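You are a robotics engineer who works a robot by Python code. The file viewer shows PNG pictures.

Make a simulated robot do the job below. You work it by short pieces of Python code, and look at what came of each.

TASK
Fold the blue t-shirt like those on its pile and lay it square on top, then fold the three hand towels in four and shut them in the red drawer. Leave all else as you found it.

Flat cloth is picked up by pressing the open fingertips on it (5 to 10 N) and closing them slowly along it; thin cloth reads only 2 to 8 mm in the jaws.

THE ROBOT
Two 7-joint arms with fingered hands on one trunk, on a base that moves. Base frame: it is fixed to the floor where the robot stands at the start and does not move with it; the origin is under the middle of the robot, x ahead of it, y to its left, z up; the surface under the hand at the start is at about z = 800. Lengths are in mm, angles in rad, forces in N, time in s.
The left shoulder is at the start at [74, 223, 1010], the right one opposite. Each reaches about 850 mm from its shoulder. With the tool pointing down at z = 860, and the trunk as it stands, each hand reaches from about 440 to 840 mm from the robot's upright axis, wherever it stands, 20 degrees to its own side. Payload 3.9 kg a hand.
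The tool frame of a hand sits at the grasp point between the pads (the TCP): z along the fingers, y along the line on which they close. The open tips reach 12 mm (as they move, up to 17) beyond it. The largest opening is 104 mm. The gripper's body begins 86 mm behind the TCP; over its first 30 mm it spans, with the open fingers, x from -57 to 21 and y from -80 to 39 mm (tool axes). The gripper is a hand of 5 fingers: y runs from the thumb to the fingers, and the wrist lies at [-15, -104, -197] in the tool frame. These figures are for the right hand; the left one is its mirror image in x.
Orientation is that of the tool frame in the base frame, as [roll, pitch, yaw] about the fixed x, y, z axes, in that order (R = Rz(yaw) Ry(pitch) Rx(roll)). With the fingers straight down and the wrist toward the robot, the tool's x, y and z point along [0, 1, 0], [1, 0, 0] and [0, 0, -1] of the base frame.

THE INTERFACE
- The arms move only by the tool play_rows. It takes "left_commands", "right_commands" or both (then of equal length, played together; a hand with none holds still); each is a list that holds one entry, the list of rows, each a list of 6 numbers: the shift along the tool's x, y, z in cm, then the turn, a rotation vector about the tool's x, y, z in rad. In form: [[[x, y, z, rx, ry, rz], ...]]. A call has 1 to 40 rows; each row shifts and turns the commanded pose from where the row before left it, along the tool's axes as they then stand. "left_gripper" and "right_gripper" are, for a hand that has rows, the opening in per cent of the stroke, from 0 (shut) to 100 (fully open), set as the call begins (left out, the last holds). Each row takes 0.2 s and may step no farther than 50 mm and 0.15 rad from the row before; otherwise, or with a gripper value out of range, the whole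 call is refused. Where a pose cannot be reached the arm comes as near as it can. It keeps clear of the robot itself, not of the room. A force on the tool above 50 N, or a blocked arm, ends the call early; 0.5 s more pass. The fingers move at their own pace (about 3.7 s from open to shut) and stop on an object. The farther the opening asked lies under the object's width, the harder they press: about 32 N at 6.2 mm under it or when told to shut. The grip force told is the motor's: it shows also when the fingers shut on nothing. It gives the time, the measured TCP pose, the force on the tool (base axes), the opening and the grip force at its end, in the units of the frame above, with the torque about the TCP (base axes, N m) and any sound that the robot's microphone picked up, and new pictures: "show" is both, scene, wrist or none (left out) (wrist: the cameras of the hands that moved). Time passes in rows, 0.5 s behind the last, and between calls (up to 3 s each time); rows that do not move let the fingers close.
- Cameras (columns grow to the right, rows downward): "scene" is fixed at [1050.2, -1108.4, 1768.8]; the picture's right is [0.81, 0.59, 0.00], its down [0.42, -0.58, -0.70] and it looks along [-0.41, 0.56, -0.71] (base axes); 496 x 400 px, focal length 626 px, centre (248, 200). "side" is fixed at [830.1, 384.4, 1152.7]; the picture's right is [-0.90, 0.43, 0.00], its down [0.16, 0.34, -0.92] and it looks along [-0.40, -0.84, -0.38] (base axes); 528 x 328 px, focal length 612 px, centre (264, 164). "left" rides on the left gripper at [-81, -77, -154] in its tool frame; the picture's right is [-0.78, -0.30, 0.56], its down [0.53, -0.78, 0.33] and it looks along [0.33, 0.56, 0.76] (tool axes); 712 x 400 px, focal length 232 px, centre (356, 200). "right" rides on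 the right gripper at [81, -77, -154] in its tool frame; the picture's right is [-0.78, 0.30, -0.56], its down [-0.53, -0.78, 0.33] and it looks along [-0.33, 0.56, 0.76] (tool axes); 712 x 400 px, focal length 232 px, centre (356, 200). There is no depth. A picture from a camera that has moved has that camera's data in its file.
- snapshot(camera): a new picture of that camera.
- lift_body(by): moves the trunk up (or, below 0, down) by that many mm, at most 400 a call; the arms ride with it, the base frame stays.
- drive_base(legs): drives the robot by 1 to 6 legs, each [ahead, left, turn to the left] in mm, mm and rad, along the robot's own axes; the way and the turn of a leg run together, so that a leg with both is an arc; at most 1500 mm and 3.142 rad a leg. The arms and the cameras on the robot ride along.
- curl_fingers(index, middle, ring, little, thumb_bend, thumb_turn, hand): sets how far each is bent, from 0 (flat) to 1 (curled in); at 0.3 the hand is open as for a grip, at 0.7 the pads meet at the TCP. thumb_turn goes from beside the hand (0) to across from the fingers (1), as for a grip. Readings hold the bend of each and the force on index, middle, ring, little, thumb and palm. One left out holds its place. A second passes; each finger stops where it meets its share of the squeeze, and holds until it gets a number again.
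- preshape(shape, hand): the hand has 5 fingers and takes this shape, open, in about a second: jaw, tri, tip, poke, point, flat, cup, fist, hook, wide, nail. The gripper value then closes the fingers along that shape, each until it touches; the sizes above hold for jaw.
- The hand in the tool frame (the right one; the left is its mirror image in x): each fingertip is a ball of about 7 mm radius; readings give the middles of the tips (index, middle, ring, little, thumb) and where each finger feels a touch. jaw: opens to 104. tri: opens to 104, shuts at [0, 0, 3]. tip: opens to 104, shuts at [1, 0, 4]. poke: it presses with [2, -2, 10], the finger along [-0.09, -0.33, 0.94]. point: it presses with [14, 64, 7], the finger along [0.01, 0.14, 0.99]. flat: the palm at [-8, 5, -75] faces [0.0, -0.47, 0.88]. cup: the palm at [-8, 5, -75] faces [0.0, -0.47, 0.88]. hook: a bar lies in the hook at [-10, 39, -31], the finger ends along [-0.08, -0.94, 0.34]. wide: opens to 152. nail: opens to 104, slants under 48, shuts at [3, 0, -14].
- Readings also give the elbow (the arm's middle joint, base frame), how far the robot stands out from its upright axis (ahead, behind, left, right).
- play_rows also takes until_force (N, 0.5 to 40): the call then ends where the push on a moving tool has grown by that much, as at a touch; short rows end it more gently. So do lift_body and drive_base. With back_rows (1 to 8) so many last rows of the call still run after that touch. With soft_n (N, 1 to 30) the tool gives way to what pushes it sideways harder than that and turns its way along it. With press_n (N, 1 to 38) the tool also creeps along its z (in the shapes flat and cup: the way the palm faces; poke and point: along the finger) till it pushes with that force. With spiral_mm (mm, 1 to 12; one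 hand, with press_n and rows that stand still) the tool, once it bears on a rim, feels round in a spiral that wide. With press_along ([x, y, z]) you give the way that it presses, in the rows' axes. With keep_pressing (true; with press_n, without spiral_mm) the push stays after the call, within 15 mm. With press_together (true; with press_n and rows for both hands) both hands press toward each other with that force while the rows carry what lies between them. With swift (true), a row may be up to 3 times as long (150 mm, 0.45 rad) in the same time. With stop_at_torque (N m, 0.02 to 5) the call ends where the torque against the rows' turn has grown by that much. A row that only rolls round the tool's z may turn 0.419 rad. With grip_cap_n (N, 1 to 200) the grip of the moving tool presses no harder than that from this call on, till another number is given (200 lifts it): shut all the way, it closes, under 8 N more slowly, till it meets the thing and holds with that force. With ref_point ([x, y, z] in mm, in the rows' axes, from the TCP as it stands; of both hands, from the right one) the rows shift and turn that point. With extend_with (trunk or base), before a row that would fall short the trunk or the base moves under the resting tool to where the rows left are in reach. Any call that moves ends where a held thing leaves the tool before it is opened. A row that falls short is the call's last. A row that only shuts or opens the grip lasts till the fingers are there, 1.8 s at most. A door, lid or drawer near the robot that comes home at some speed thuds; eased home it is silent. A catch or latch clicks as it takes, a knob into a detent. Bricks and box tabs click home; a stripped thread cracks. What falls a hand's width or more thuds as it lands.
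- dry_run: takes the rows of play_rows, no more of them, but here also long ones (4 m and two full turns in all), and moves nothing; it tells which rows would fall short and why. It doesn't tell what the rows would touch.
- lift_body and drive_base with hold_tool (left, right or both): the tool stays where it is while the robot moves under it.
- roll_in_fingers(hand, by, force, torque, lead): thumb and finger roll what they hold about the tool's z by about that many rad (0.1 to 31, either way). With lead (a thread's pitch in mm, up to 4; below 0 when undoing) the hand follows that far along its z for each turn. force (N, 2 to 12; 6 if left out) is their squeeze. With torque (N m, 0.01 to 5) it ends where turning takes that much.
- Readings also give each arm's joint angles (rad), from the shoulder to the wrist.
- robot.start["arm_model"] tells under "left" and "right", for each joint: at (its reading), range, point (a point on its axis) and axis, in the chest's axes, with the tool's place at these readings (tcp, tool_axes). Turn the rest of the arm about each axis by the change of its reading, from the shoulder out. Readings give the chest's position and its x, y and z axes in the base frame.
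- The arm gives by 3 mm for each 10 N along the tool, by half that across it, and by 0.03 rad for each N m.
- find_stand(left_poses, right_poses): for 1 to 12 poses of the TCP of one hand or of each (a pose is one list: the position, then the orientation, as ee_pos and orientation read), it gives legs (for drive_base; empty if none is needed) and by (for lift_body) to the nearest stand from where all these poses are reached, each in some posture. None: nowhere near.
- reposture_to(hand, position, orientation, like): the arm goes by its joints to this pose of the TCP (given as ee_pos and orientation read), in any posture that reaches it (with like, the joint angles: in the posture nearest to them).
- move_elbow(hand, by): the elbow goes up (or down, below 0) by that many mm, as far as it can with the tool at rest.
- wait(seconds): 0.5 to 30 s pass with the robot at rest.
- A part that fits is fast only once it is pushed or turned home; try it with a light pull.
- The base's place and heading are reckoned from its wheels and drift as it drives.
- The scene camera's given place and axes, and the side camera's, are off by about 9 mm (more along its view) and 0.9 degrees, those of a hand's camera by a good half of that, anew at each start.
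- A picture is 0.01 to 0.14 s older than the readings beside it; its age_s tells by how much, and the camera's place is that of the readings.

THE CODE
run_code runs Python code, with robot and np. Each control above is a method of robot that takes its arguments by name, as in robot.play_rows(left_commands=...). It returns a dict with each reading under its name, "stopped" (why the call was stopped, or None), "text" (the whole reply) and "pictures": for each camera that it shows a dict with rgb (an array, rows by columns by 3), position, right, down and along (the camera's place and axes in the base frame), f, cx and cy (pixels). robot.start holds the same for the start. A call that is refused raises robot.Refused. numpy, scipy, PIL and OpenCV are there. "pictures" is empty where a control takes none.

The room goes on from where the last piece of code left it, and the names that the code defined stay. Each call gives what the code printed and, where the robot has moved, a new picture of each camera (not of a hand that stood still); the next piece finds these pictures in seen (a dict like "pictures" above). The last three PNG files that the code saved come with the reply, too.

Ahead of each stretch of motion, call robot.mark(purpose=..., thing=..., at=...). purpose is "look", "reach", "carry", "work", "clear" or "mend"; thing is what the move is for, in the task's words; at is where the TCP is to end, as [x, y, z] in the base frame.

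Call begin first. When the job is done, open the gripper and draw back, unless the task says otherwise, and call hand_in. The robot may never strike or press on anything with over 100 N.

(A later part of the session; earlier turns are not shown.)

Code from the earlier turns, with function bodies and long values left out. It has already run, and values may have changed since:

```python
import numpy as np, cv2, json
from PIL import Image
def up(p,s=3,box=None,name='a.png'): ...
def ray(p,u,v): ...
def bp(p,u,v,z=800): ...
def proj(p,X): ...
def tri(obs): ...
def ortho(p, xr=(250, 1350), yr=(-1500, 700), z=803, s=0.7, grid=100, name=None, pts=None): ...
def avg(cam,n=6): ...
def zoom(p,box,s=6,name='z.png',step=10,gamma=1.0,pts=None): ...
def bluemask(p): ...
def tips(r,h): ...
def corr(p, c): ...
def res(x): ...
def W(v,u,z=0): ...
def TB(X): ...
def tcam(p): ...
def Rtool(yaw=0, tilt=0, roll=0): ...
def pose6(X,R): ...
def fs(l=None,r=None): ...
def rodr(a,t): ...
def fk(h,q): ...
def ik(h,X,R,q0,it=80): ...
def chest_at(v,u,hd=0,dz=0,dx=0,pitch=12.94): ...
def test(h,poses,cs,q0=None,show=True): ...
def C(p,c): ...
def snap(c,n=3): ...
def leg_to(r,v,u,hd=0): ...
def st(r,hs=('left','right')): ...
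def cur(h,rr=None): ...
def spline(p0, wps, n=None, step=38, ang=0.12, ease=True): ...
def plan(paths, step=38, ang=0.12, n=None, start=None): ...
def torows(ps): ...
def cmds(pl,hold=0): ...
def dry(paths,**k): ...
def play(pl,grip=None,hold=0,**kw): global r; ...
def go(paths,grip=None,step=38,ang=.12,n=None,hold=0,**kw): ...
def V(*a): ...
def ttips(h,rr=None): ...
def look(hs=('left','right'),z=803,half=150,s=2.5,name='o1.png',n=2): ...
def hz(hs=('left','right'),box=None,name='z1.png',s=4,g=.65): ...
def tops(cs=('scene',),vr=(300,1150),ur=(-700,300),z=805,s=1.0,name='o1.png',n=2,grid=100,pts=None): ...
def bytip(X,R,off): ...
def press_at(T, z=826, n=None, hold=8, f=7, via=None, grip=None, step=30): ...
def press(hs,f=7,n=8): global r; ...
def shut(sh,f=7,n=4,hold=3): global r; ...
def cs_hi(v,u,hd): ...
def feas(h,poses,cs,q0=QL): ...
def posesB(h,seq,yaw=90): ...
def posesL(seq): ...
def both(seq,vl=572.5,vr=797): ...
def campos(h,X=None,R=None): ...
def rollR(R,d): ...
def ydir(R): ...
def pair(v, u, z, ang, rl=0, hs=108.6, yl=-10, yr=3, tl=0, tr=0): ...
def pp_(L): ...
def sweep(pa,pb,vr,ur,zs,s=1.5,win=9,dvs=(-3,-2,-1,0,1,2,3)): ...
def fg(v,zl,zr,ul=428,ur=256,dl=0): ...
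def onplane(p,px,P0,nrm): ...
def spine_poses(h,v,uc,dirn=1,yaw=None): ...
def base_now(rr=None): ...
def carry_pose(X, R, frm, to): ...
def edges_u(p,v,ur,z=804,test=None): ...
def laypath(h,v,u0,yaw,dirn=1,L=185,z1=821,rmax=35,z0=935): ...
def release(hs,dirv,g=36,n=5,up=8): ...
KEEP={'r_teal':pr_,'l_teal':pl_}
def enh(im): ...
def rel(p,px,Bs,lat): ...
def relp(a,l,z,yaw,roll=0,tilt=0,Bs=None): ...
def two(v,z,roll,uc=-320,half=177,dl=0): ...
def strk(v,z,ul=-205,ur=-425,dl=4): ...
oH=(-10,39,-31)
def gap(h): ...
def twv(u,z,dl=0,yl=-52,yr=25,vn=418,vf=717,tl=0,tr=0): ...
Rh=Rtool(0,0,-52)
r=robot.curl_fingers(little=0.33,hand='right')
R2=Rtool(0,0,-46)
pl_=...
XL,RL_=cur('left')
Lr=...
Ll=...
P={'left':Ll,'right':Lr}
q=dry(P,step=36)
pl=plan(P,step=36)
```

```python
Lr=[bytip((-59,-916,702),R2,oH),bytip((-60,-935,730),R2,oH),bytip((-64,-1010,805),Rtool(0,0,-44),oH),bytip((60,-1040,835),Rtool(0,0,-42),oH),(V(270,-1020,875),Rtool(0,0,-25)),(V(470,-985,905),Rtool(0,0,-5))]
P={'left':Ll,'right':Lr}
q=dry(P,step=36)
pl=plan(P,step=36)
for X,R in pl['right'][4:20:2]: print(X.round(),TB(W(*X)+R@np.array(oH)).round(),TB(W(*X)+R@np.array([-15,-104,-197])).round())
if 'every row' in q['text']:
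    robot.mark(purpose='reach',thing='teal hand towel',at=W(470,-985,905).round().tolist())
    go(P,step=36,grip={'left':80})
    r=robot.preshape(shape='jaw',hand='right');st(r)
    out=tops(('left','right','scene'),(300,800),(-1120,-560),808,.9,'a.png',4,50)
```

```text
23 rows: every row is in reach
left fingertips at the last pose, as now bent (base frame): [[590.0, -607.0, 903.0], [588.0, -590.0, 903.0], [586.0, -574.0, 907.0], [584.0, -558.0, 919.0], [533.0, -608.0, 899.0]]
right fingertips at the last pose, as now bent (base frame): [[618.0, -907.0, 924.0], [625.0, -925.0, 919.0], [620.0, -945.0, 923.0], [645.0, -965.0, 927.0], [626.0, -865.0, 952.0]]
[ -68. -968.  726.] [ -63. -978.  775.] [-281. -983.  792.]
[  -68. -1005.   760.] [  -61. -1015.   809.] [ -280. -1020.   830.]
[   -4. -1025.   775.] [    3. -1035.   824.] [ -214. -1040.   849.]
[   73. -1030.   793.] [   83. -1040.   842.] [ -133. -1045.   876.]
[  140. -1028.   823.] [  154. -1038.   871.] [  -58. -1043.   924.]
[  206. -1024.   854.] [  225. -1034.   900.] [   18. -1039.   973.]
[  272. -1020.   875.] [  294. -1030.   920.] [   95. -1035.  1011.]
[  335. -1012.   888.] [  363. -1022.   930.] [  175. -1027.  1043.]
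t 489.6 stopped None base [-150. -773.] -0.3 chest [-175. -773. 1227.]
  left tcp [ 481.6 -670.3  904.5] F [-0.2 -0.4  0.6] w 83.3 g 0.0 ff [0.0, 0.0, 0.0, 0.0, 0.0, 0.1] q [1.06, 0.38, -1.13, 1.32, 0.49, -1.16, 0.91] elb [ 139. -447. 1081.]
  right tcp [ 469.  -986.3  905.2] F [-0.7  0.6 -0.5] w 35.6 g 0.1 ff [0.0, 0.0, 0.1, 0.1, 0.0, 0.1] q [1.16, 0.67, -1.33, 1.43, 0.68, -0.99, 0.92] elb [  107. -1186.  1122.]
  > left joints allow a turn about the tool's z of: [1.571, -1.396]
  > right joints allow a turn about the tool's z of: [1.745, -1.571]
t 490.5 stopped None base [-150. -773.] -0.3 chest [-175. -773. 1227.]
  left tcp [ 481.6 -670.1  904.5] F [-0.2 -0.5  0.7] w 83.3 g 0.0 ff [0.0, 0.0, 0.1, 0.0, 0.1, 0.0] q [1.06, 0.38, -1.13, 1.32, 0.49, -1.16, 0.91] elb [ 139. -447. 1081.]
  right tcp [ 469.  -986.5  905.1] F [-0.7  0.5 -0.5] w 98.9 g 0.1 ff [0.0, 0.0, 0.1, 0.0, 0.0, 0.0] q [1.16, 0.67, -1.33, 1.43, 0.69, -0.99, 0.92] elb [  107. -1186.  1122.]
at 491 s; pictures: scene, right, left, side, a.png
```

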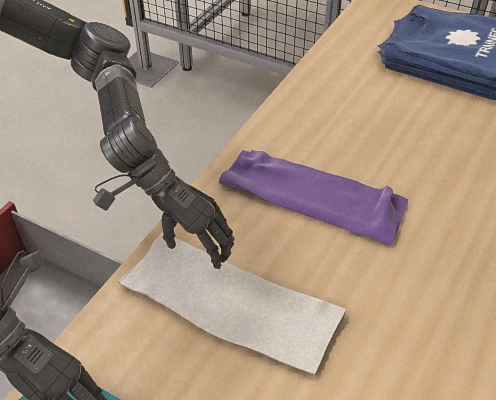

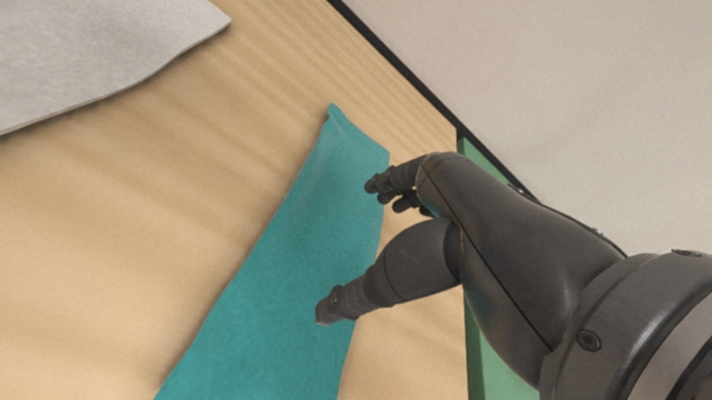

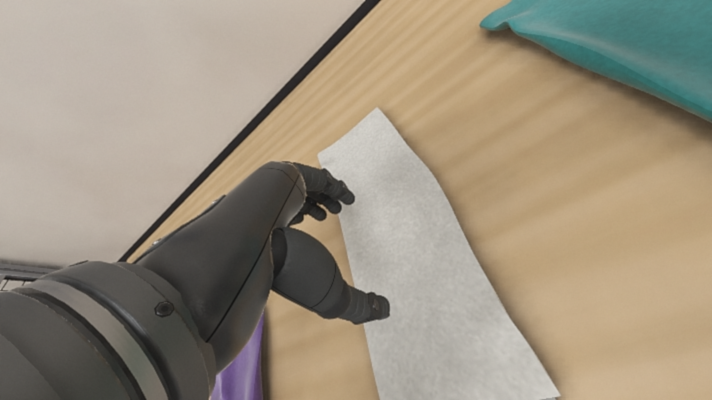

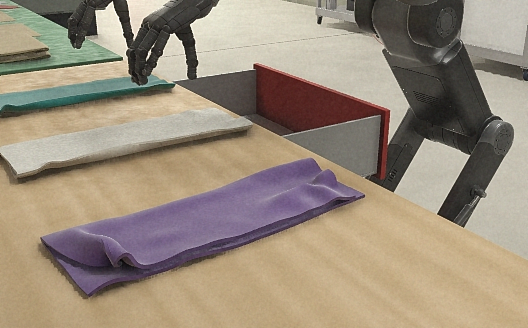

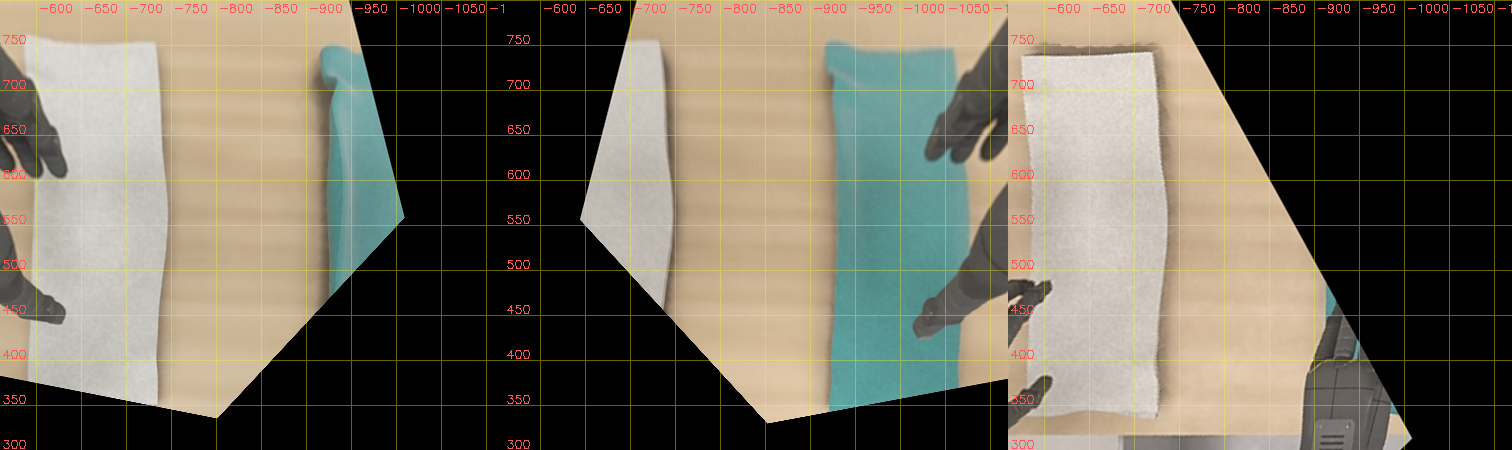

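```python
a=enh(ortho(KEEP['l_d1'],(300,420),(-1100,-560),808,2.4,20));b=enh(ortho(KEEP['r_d1'],(300,420),(-1100,-560),808,2.4,20))
c=enh(ortho(out['left'],(690,790),(-1100,-560),810,2.4,20));d=enh(ortho(out['right'],(690,790),(-1100,-560),810,2.4,20))
Image.fromarray(np.vstack([a,b,c,d])).save('a.png')
ZF=618
def into(h,u,v0=45,zf=ZF,yaw=0):
    return [(V(330,u,1005),Rtool(yaw,0,5)),(V(150,u,930),Rtool(yaw,0,15)),(V(v0,u,zf+195),Rtool(yaw,0,22)),(V(v0+25,u,zf+150),Rtool(yaw,0,26)),(V(v0+95,u,zf+80),Rtool(yaw,0,32)),(V(v0+165,u,zf+26),Rtool(yaw,0,35))]
for h,pk,us in (('left',(549,-672),(-745,)),('right',(539,-997),(-1090,-917))):
    for u in us:
        P={h:[(V(*pk,816),Rtool(0)),(V(pk[0]-20,pk[1],1010),Rtool(0))]+into(h,u)}
        print(h,u);q=robot.dry_run(**cmds(plan(P,step=42)));print(len(plan(P,step=42)[h])-1,q['text'].split('\n')[0])
```

```text
left -745
30 every row is in reach
right -1090
30 every row is in reach
right -917
30 every row is in reach
at 491 s; pictures: scene, side, a.png
```

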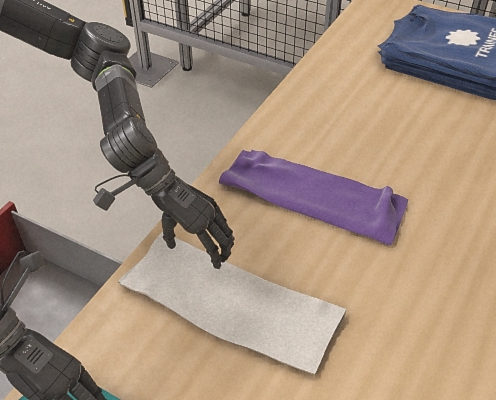

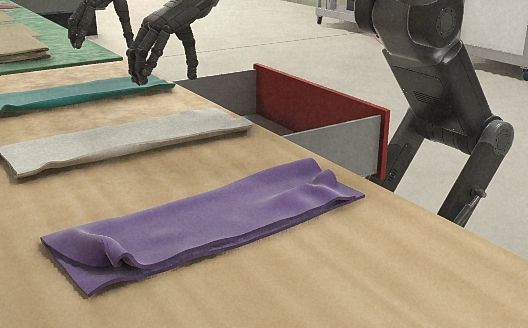

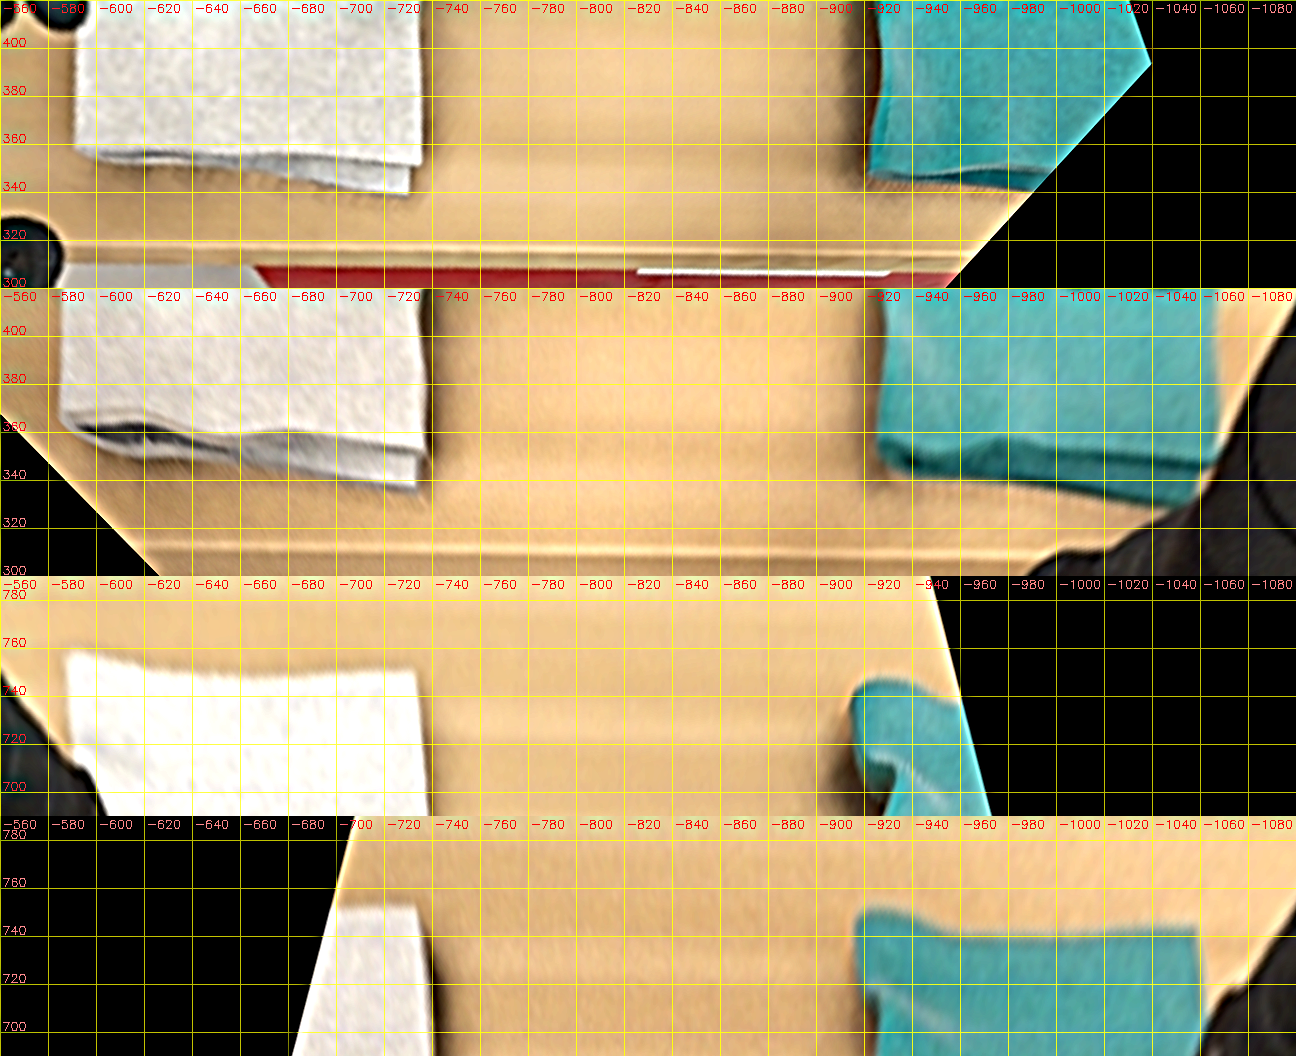

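```python
robot.mark(purpose='reach',thing='white and teal hand towels',at=W(549,-672,817).round().tolist())
R0=Rtool(0,0,-1)
P={'left':[(V(540,-672,865),R0),(V(549,-672,822),R0)],'right':[(V(530,-996,865),R0),(V(540,-997,822),R0)]}
go(P,grip=82,n=7)
press(['left','right'],9,6);print(ttips('left').round(),ttips('right').round())
robot.mark(purpose='work',thing='white and teal hand towels',at=W(549,-672,817).round().tolist())
shut({'left':0,'right':0},9,n=6,hold=8);print(ttips('left').round(),ttips('right').round(),gap('left'),gap('right'))
pl_=snap('left',4);pr_=snap('right',4);ps=snap('scene',4)
Image.fromarray(np.hstack([zoom(pl_,(290,100,560,370),2.6,None,20,1.2),zoom(pr_,(150,100,420,370),2.6,None,20,.8)])).save('a.png')
zoom(ps,(100,220,350,400),4.5,'b.png',20,1.2)
```

```text
t 493.1 stopped None base [-150. -773.] -0.3 chest [-174. -773. 1227.]
  left tcp [ 549.  -671.1  822.3] F [-0.4  0.1  0. ] w 85.1 g 0.1 ff [0.1, 0.0, 0.1, 0.1, 0.1, 0.1] q [1.12, 0.06, -1.1, 0.52, 0.6, -0.78, 0.61] elb [ 162. -552. 1090.]
  right tcp [ 539.7 -995.9  822.1] F [-0.9  0.5  0.1] w 85.3 g 0.1 ff [0.0, 0.0, 0.0, 0.1, 0.0, 0.0] q [1.14, 0.35, -1.3, 0.7, 0.9, -0.72, 0.5] elb [  148. -1090.  1098.]
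  > left joints allow a turn about the tool's z of: [0.349, -0.349]
  > right joints allow a turn about the tool's z of: [0.698, -0.175]
t 494.8 stopped None base [-150. -773.] -0.3 chest [-177. -773. 1227.]
  left tcp [ 549.4 -671.4  815.8] F [-1.3  1.3  9. ] w 86.0 g 0.0 ff [0.0, 0.1, 0.0, 0.1, 0.1, 0.1] q [1.13, 0.01, -1.09, 0.42, 0.62, -0.74, 0.56] elb [ 162. -565. 1093.]
  right tcp [ 540.7 -996.   815.8] F [-2.   0.2  7.9] w 83.5 g 0.1 ff [0.1, 0.1, 0.1, 0.0, 0.0, 0.1] q [1.14, 0.31, -1.29, 0.63, 0.92, -0.69, 0.46] elb [  150. -1080.  1096.]
  > left joints allow a turn about the tool's z of: [0.175, -0.175]
  > right joints allow a turn about the tool's z of: [0.698, -0.175]
[[ 600. -677.  813.]
 [ 600. -660.  812.]
 [ 599. -643.  815.]
 [ 598. -628.  832.]
 [ 499. -671.  811.]] [[  589.  -990.   813.]
 [  591. -1007.   813.]
 [  590. -1023.   817.]
 [  591. -1040.   832.]
 [  489.  -997.   813.]]
t 501.7 stopped None base [-150. -773.] -0.3 chest [-177. -773. 1227.]
  left tcp [ 549.7 -672.   817. ] F [-1.3  1.1  9.1] w 0.2 g 32.0 ff [0.0, 0.0, 0.0, 0.0, 0.0, 0.0] q [1.13, 0.01, -1.09, 0.42, 0.62, -0.73, 0.56] elb [ 162. -565. 1093.]
  right tcp [ 540.1 -995.1  816.7] F [-2.1  0.5  8.8] w 0.0 g 32.1 ff [0.0, 0.0, 0.1, 0.1, 0.0, 0.0] q [1.14, 0.32, -1.29, 0.64, 0.92, -0.69, 0.47] elb [  149. -1081.  1096.]
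  > left joints allow a turn about the tool's z of: [0.175, -0.175]
  > right joints allow a turn about the tool's z of: [0.698, -0.175]
[[ 548. -678.  815.]
 [ 548. -661.  814.]
 [ 549. -644.  817.]
 [ 590. -630.  830.]
 [ 526. -672.  814.]] [[  539.  -989.   814.]
 [  540. -1007.   813.]
 [  541. -1022.   816.]
 [  542. -1038.   830.]
 [  515.  -994.   814.]] (np.float64(21.8), np.float64(21.9)) (np.float64(23.9), np.float64(25.4))
at 502 s; pictures: scene, right, left, side, a.png, b.png
```

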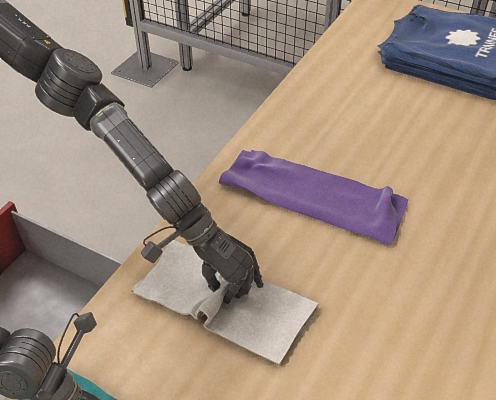

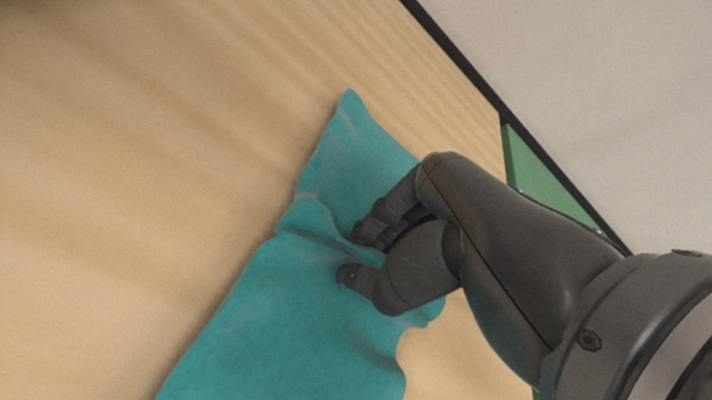

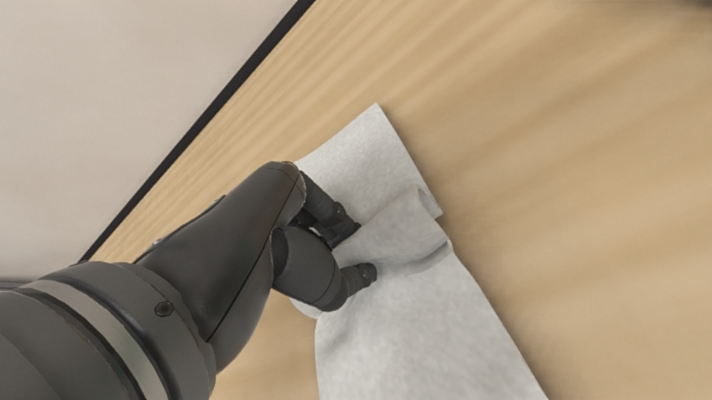

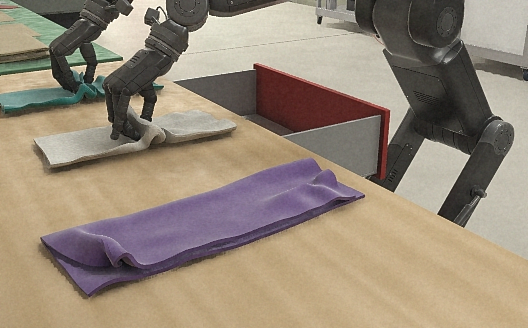

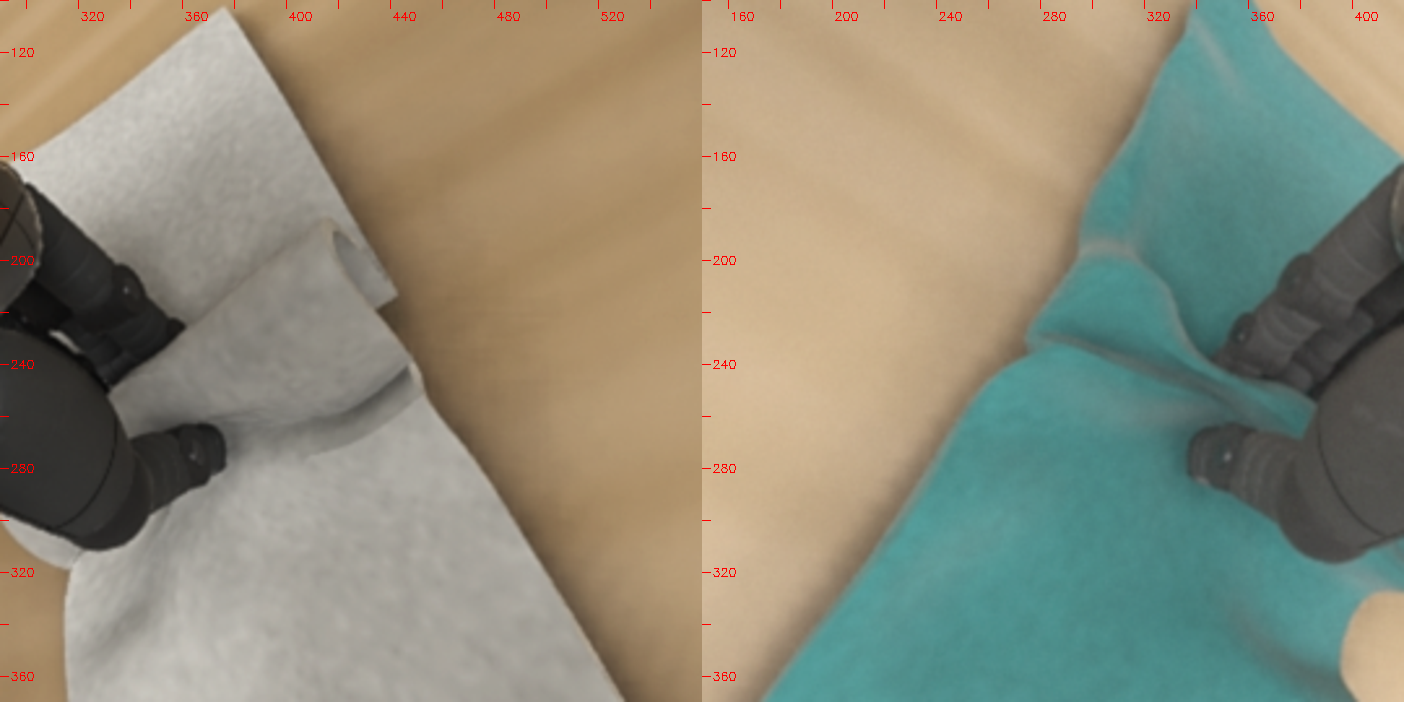

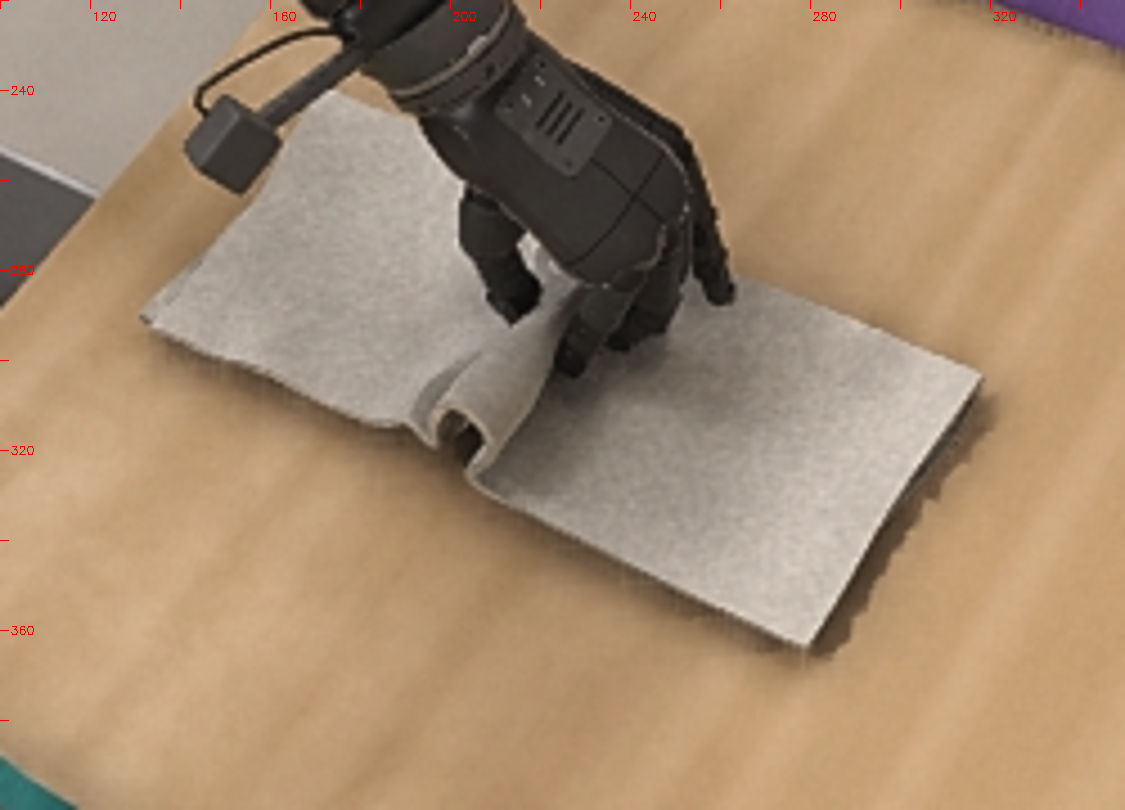

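```python
robot.mark(purpose='carry',thing='white and teal hand towels',at=W(250,-745,985).round().tolist())
P={'left':[(V(546,-672,890),R0),(V(525,-675,985),R0),(V(400,-710,1015),Rtool(0,0,3)),(V(250,-740,985),Rtool(0,0,8))],'right':[(V(537,-996,890),R0),(V(518,-1000,985),R0),(V(395,-1045,1015),Rtool(0,0,3)),(V(250,-1085,985),Rtool(0,0,8))]}
q=dry(P,step=32)
if 'every row' in q['text']:
    go(P,step=32);print(gap('left'),gap('right'))
    pl_=snap('left',2);pr_=snap('right',2);ps=snap('scene',2);pd=snap('side',2)
    Image.fromarray(np.hstack([zoom(pl_,(290,130,560,400),2.6,None,20,1.),zoom(pr_,(150,130,420,400),2.6,None,20,.8)])).save('a.png')
    Image.fromarray(np.hstack([zoom(ps,(0,150,180,400),3.2,None,20,.9),zoom(pd,(120,0,400,200),4,None,20,.8)])).save('b.png')
```

```text
17 rows: every row is in reach
left fingertips at the last pose, as now bent (base frame): [[339.0, -710.0, 978.0], [337.0, -693.0, 977.0], [336.0, -677.0, 980.0], [377.0, -657.0, 986.0], [317.0, -707.0, 981.0]]
right fingertips at the last pose, as now bent (base frame): [[381.0, -1040.0, 977.0], [385.0, -1057.0, 976.0], [387.0, -1072.0, 980.0], [393.0, -1088.0, 992.0], [359.0, -1047.0, 980.0]]
t 505.7 stopped None base [-150. -773.] -0.3 chest [-176. -774. 1228.]
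  left tcp [ 249.  -740.8  980.6] F [ 0.   0.2 -0.7] w 0.0 g 32.1 ff [0.1, 0.0, 0.0, 0.1, 0.1, 0.1] q [1.12, 0.42, -1.21, 2.08, 0.74, -1.84, 1.38] elb [ 143. -436. 1098.]
  right tcp [  249.4 -1084.8   979.4] F [-0.6  0.7 -0.4] w 0.0 g 32.2 ff [0.0, 0.0, 0.0, 0.1, 0.1, 0.0] q [1.14, 1.31, -1.21, 2.17, 1.05, -1.25, 0.9] elb [  -46. -1309.  1191.]
  > left joints allow a turn about the tool's z of: [4.189, -2.094]
  > right joints allow a turn about the tool's z of: [2.094, -3.665]
(np.float64(21.1), np.float64(21.2)) (np.float64(22.9), np.float64(24.4))
at 509 s; pictures: scene, right, left, side, a.png, b.png
```

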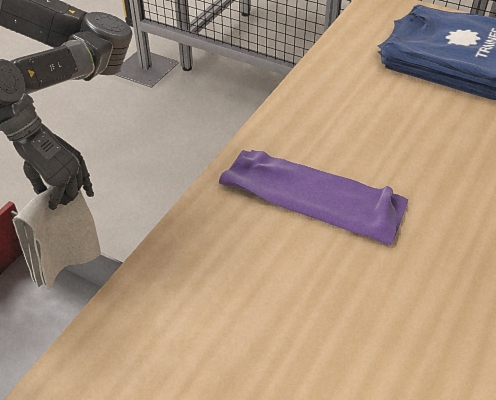

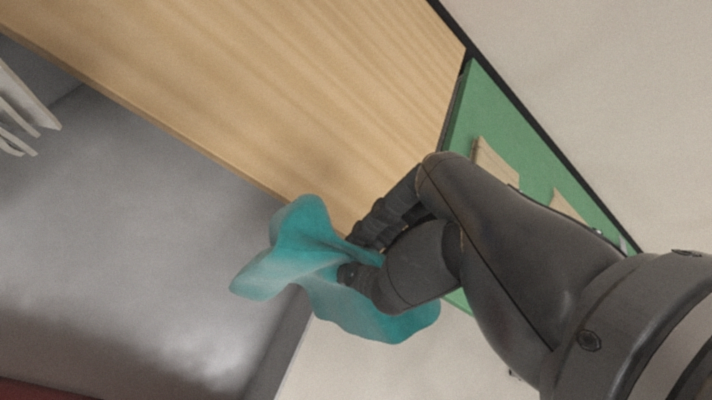

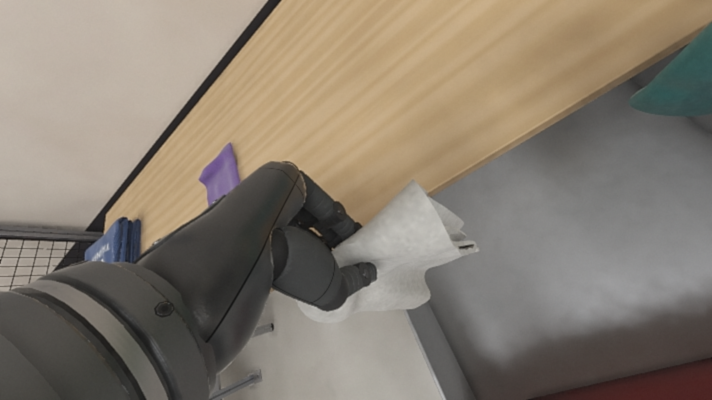

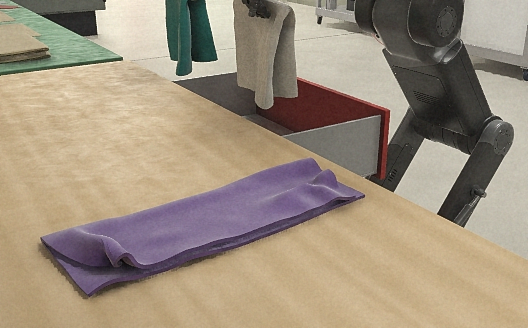

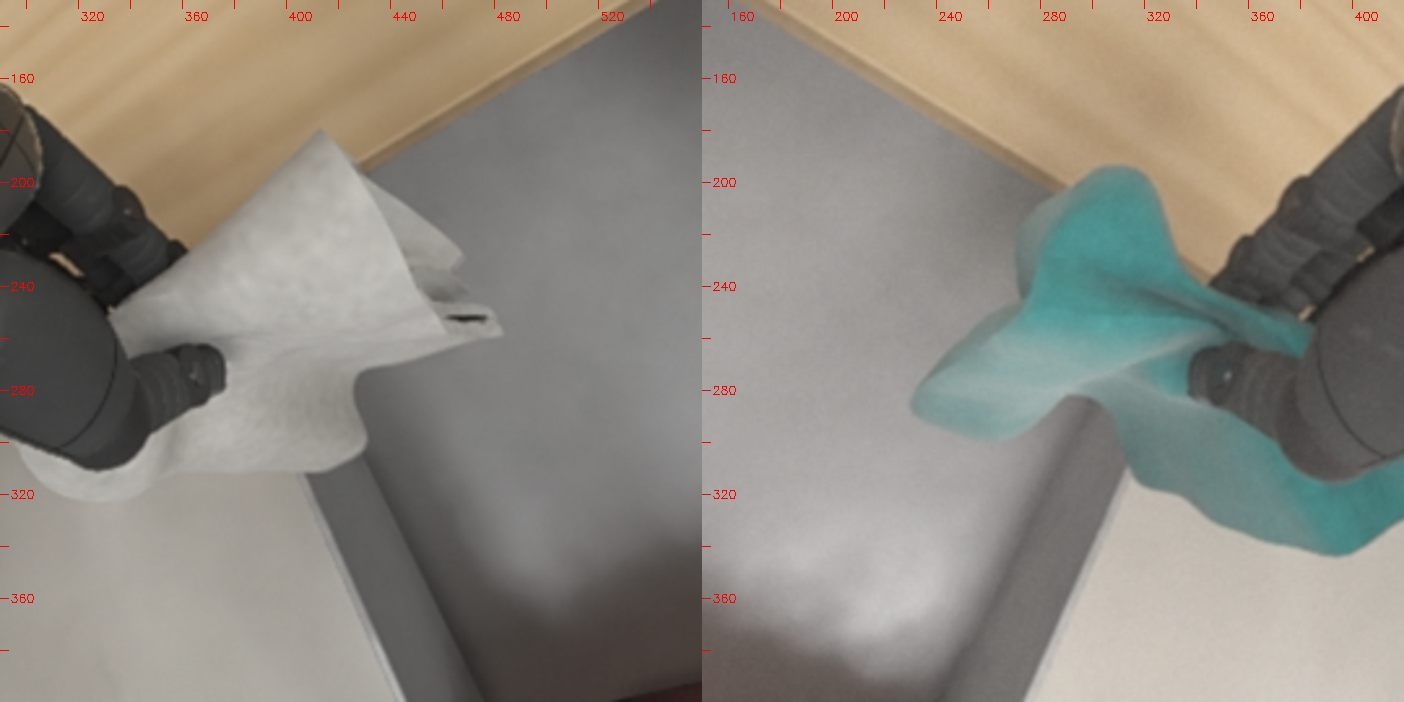

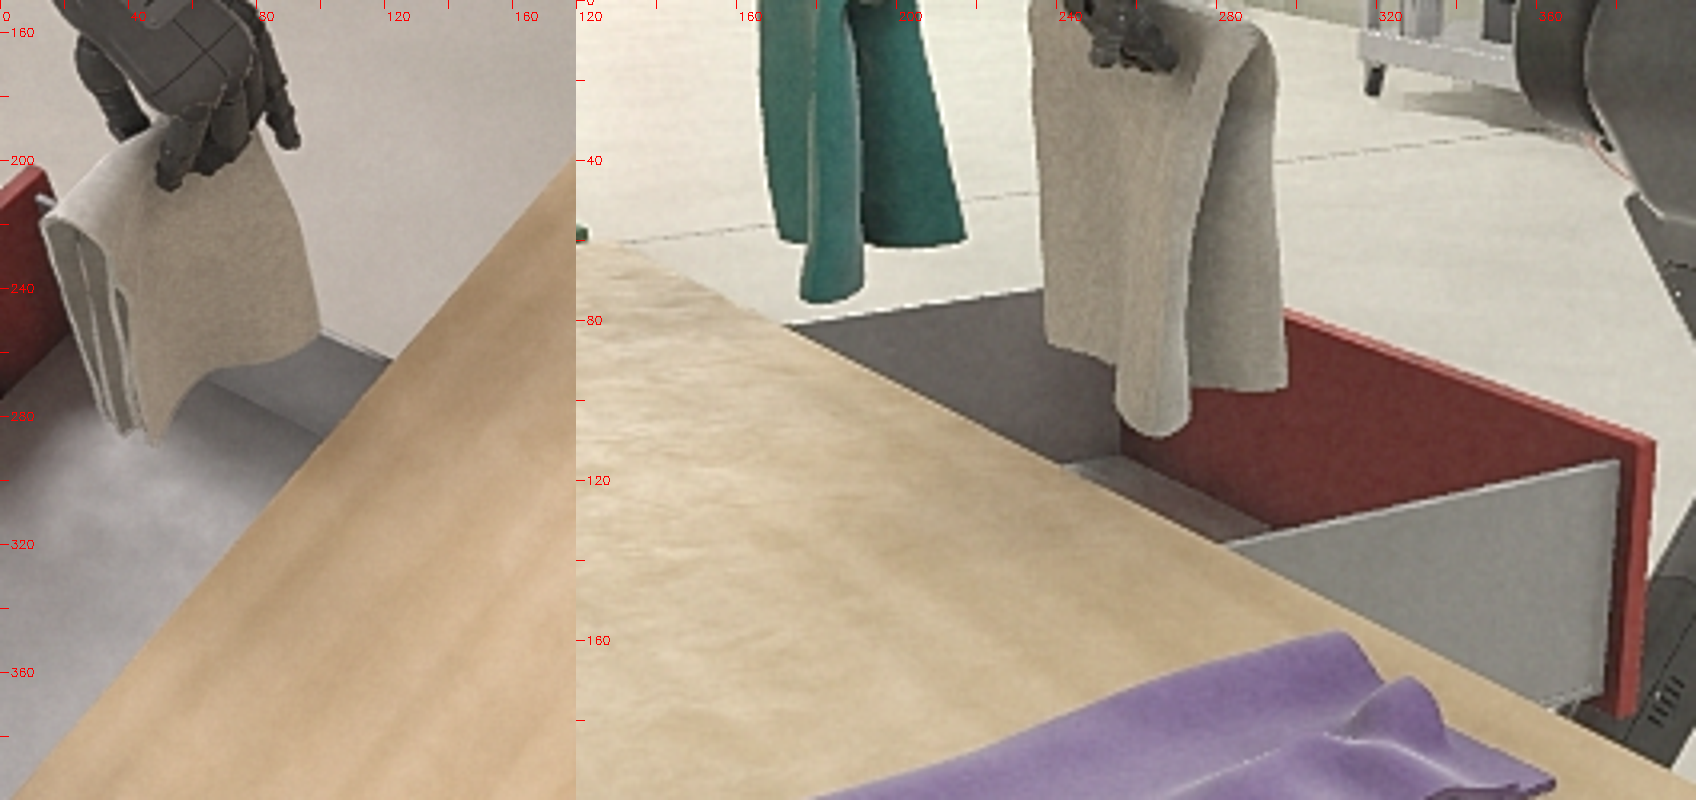

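```python
import inspect
st(r)
print(gap('left'),gap('right'))
```

```text
t 505.7 stopped None base [-150. -773.] -0.3 chest [-176. -774. 1228.]
  left tcp [ 249.  -740.8  980.6] F [ 0.   0.2 -0.7] w 0.0 g 32.1 ff [0.1, 0.0, 0.0, 0.1, 0.1, 0.1] q [1.12, 0.42, -1.21, 2.08, 0.74, -1.84, 1.38] elb [ 143. -436. 1098.]
  right tcp [  249.4 -1084.8   979.4] F [-0.6  0.7 -0.4] w 0.0 g 32.2 ff [0.0, 0.0, 0.0, 0.1, 0.1, 0.0] q [1.14, 1.31, -1.21, 2.17, 1.05, -1.25, 0.9] elb [  -46. -1309.  1191.]
  > left joints allow a turn about the tool's z of: [4.189, -2.094]
  > right joints allow a turn about the tool's z of: [2.094, -3.665]
(np.float64(21.1), np.float64(21.2)) (np.float64(22.9), np.float64(24.4))
at 509 s; pictures: none, as the robot has not moved
```

```python
ps={c:snap(c,2) for c in ('scene','side','left','right')}
Image.fromarray(ps['scene']['rgb']).resize((1240,1000),Image.BICUBIC).save('a.png')
Image.fromarray(np.vstack([ps['left']['rgb'],ps['right']['rgb']])).resize((1068,1200),Image.BICUBIC).save('b.png')
print(ttips('left'),ttips('right'))
```

```text
[[ 246.74869392 -746.35692242  978.69947377]
 [ 246.73126165 -729.35857572  977.85929188]
 [ 248.47204576 -712.95269072  980.31420701]
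 [ 290.51876149 -698.21698264  986.80054677]
 [ 225.74289103 -741.36399879  980.82713877]] [[  247.62536161 -1079.01200818   976.60878089]
 [  248.91345959 -1096.5189274    975.44749582]
 [  250.21767809 -1112.01701295   978.72291307]
 [  252.72079467 -1128.09898697   992.13054221]
 [  224.92706768 -1083.22720625   979.75831386]]
at 509 s; pictures: a.png, b.png
```

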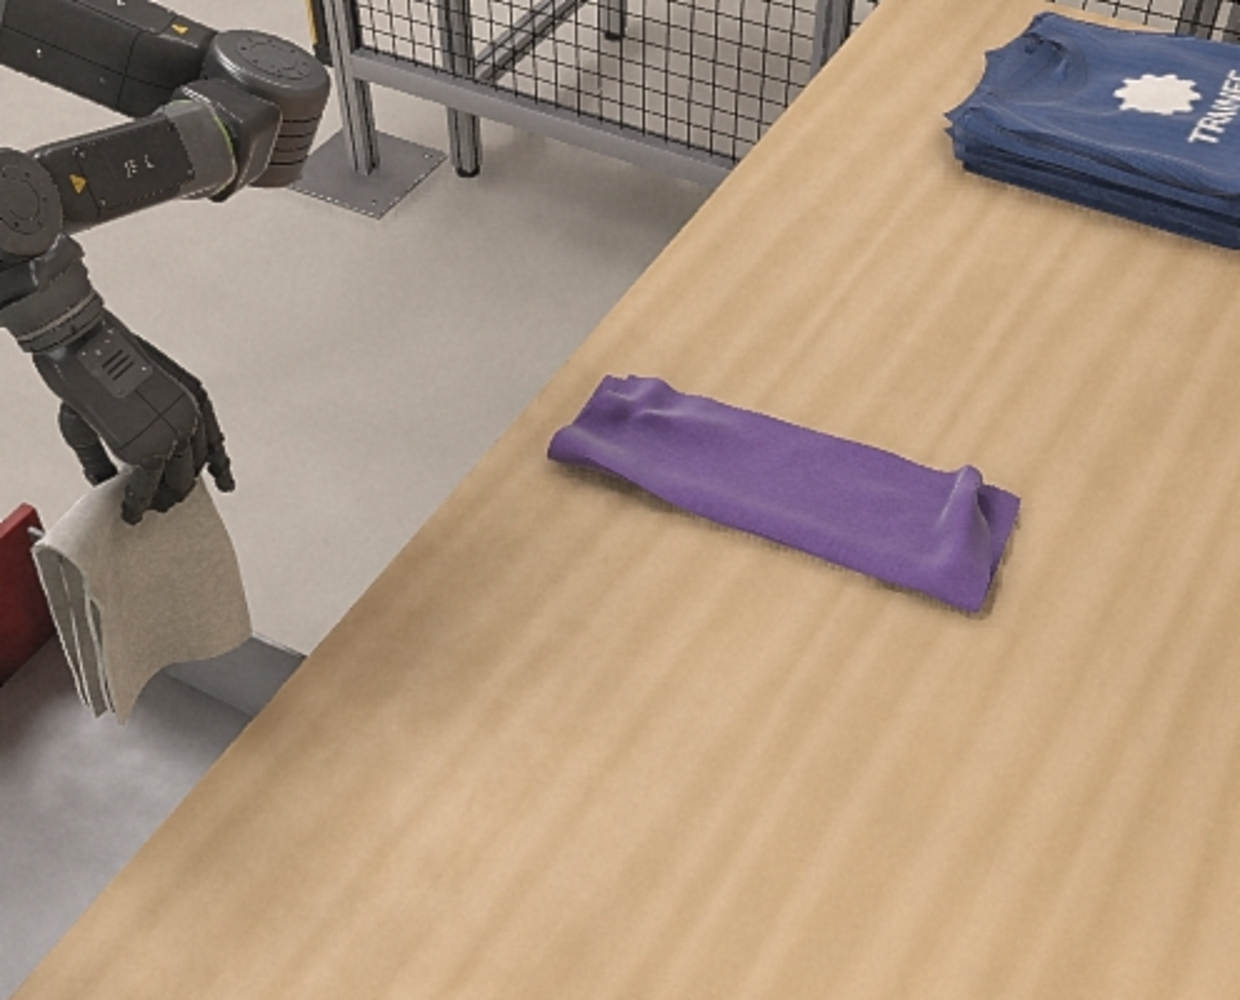

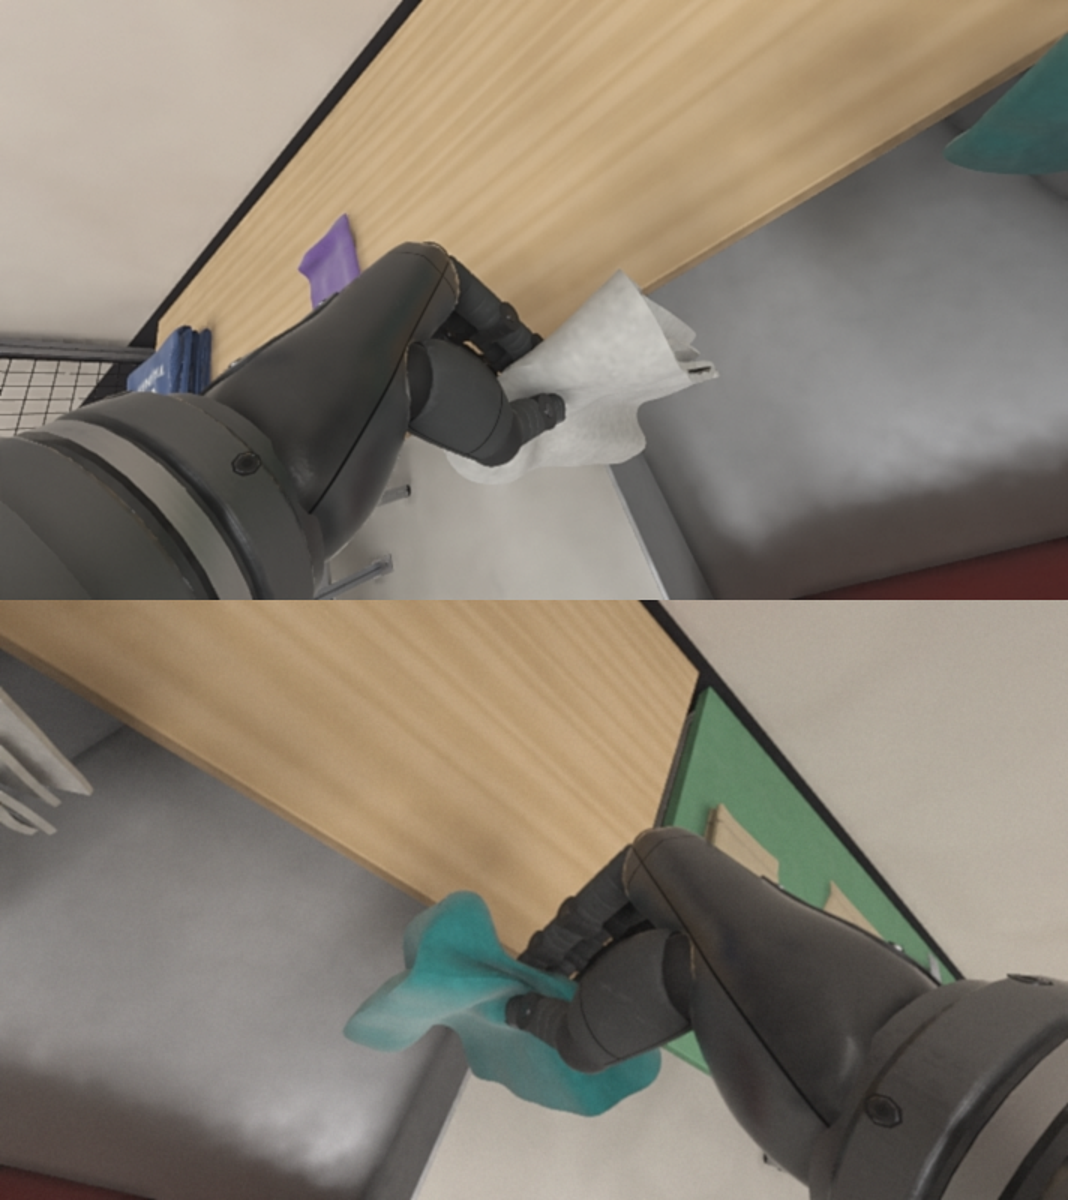

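```python
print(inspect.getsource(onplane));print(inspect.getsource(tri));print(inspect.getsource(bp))
p=ps['scene']
for px in [(35,545),(122,720),(95,712),(252,632),(205,470)]:
    print(px,[onplane(p,np.array(px)/2.5,V(vv,0,0),V(1,0,0)).round() for vv in (225,250)])
p=ps['right']
for px in [(345,1030-600),(470,893-600),(595,1115-600),(660,1065-600),(405,945-600),(470,1075-600)]:
    print(px,[bp(p,np.array(px)/1.5,zz).round() for zz in (815,)])
p=ps['left']
for px in [(948,155),(622,272),(718,375),(645,445),(450,460)]:
    print('L',px,[bp(p,np.array(px)/1.5,zz).round() for zz in (815,)])
```

```text
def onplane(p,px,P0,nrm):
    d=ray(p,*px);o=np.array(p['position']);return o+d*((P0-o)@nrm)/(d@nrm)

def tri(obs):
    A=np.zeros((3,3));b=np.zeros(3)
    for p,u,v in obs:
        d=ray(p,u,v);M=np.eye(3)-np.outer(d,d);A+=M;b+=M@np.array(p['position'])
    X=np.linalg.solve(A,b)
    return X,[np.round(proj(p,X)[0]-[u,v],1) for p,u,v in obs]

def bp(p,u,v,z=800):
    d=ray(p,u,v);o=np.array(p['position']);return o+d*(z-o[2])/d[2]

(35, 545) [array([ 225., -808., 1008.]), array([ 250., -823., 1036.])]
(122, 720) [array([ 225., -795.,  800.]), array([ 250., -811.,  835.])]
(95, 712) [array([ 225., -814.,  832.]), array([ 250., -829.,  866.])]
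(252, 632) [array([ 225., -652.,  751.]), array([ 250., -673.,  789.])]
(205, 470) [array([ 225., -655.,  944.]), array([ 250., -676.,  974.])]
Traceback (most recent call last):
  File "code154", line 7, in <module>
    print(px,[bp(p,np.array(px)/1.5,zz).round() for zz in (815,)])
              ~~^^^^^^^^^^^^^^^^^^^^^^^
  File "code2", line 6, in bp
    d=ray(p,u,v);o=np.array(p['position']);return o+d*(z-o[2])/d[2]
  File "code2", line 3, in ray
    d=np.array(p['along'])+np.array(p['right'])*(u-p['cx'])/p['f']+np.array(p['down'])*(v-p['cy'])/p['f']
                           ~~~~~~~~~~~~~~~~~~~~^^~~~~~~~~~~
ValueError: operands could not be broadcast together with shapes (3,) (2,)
at 509 s; pictures: none, as the robot has not moved
```

```python
p=ps['right']
for px in [(345,1030-600),(470,893-600),(595,1115-600),(660,1065-600),(405,945-600),(470,1075-600)]:
    print(px,[bp(p,*(np.array(px)/1.5),zz).round() for zz in (815,850,900)])
p=ps['left']
for px in [(948,155),(622,272),(718,375),(645,445),(450,460)]:
    print('L',px,[bp(p,*(np.array(px)/1.5),zz).round() for zz in (815,850)])
print(tri([(ps['left'],948/1.5,155/1.5),(ps['right'],345/1.5,430/1.5)]))
print(tri([(ps['left'],948/1.5,155/1.5),(ps['right'],470/1.5,293/1.5)]))
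zoom(ps['right'],(200,160,480,380),4,'a.png',gamma=.7)
```

```text
(345, 430) [array([  179., -1033.,   815.]), array([  181., -1030.,   850.]), array([  183., -1025.,   900.])]
(470, 293) [array([  337., -1068.,   815.]), array([  322., -1061.,   850.]), array([  300., -1051.,   900.])]
(595, 515) [array([  197., -1302.,   815.]), array([  196., -1270.,   850.]), array([  196., -1225.,   900.])]
(660, 465) [array([  278., -1383.,   815.]), array([  269., -1343.,   850.]), array([  256., -1285.,   900.])]
(405, 345) [array([  260., -1039.,   815.]), array([  253., -1035.,   850.]), array([  243., -1030.,   900.])]
(470, 475) [array([  185., -1148.,   815.]), array([  186., -1133.,   850.]), array([  187., -1111.,   900.])]
L (948, 155) [array([  277., -1026.,   815.]), array([  268., -1004.,   850.])]
L (622, 272) [array([ 339., -790.,  815.]), array([ 323., -793.,  850.])]
L (718, 375) [array([ 212., -812.,  815.]), array([ 210., -813.,  850.])]
L (645, 445) [array([ 187., -728.,  815.]), array([ 187., -738.,  850.])]
L (450, 460) [array([ 257., -507.,  815.]), array([ 250., -540.,  850.])]
(array([  220.56661297, -1003.74366937,   890.97426759]), [array([84.5,  9.4]), array([  1.5, -48.2])])
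(array([  311.88794667, -1056.97639235,   796.47966327]), [array([ -3.4, -28.3]), array([-17.3,  12.3])])
at 509 s; pictures: a.png
```

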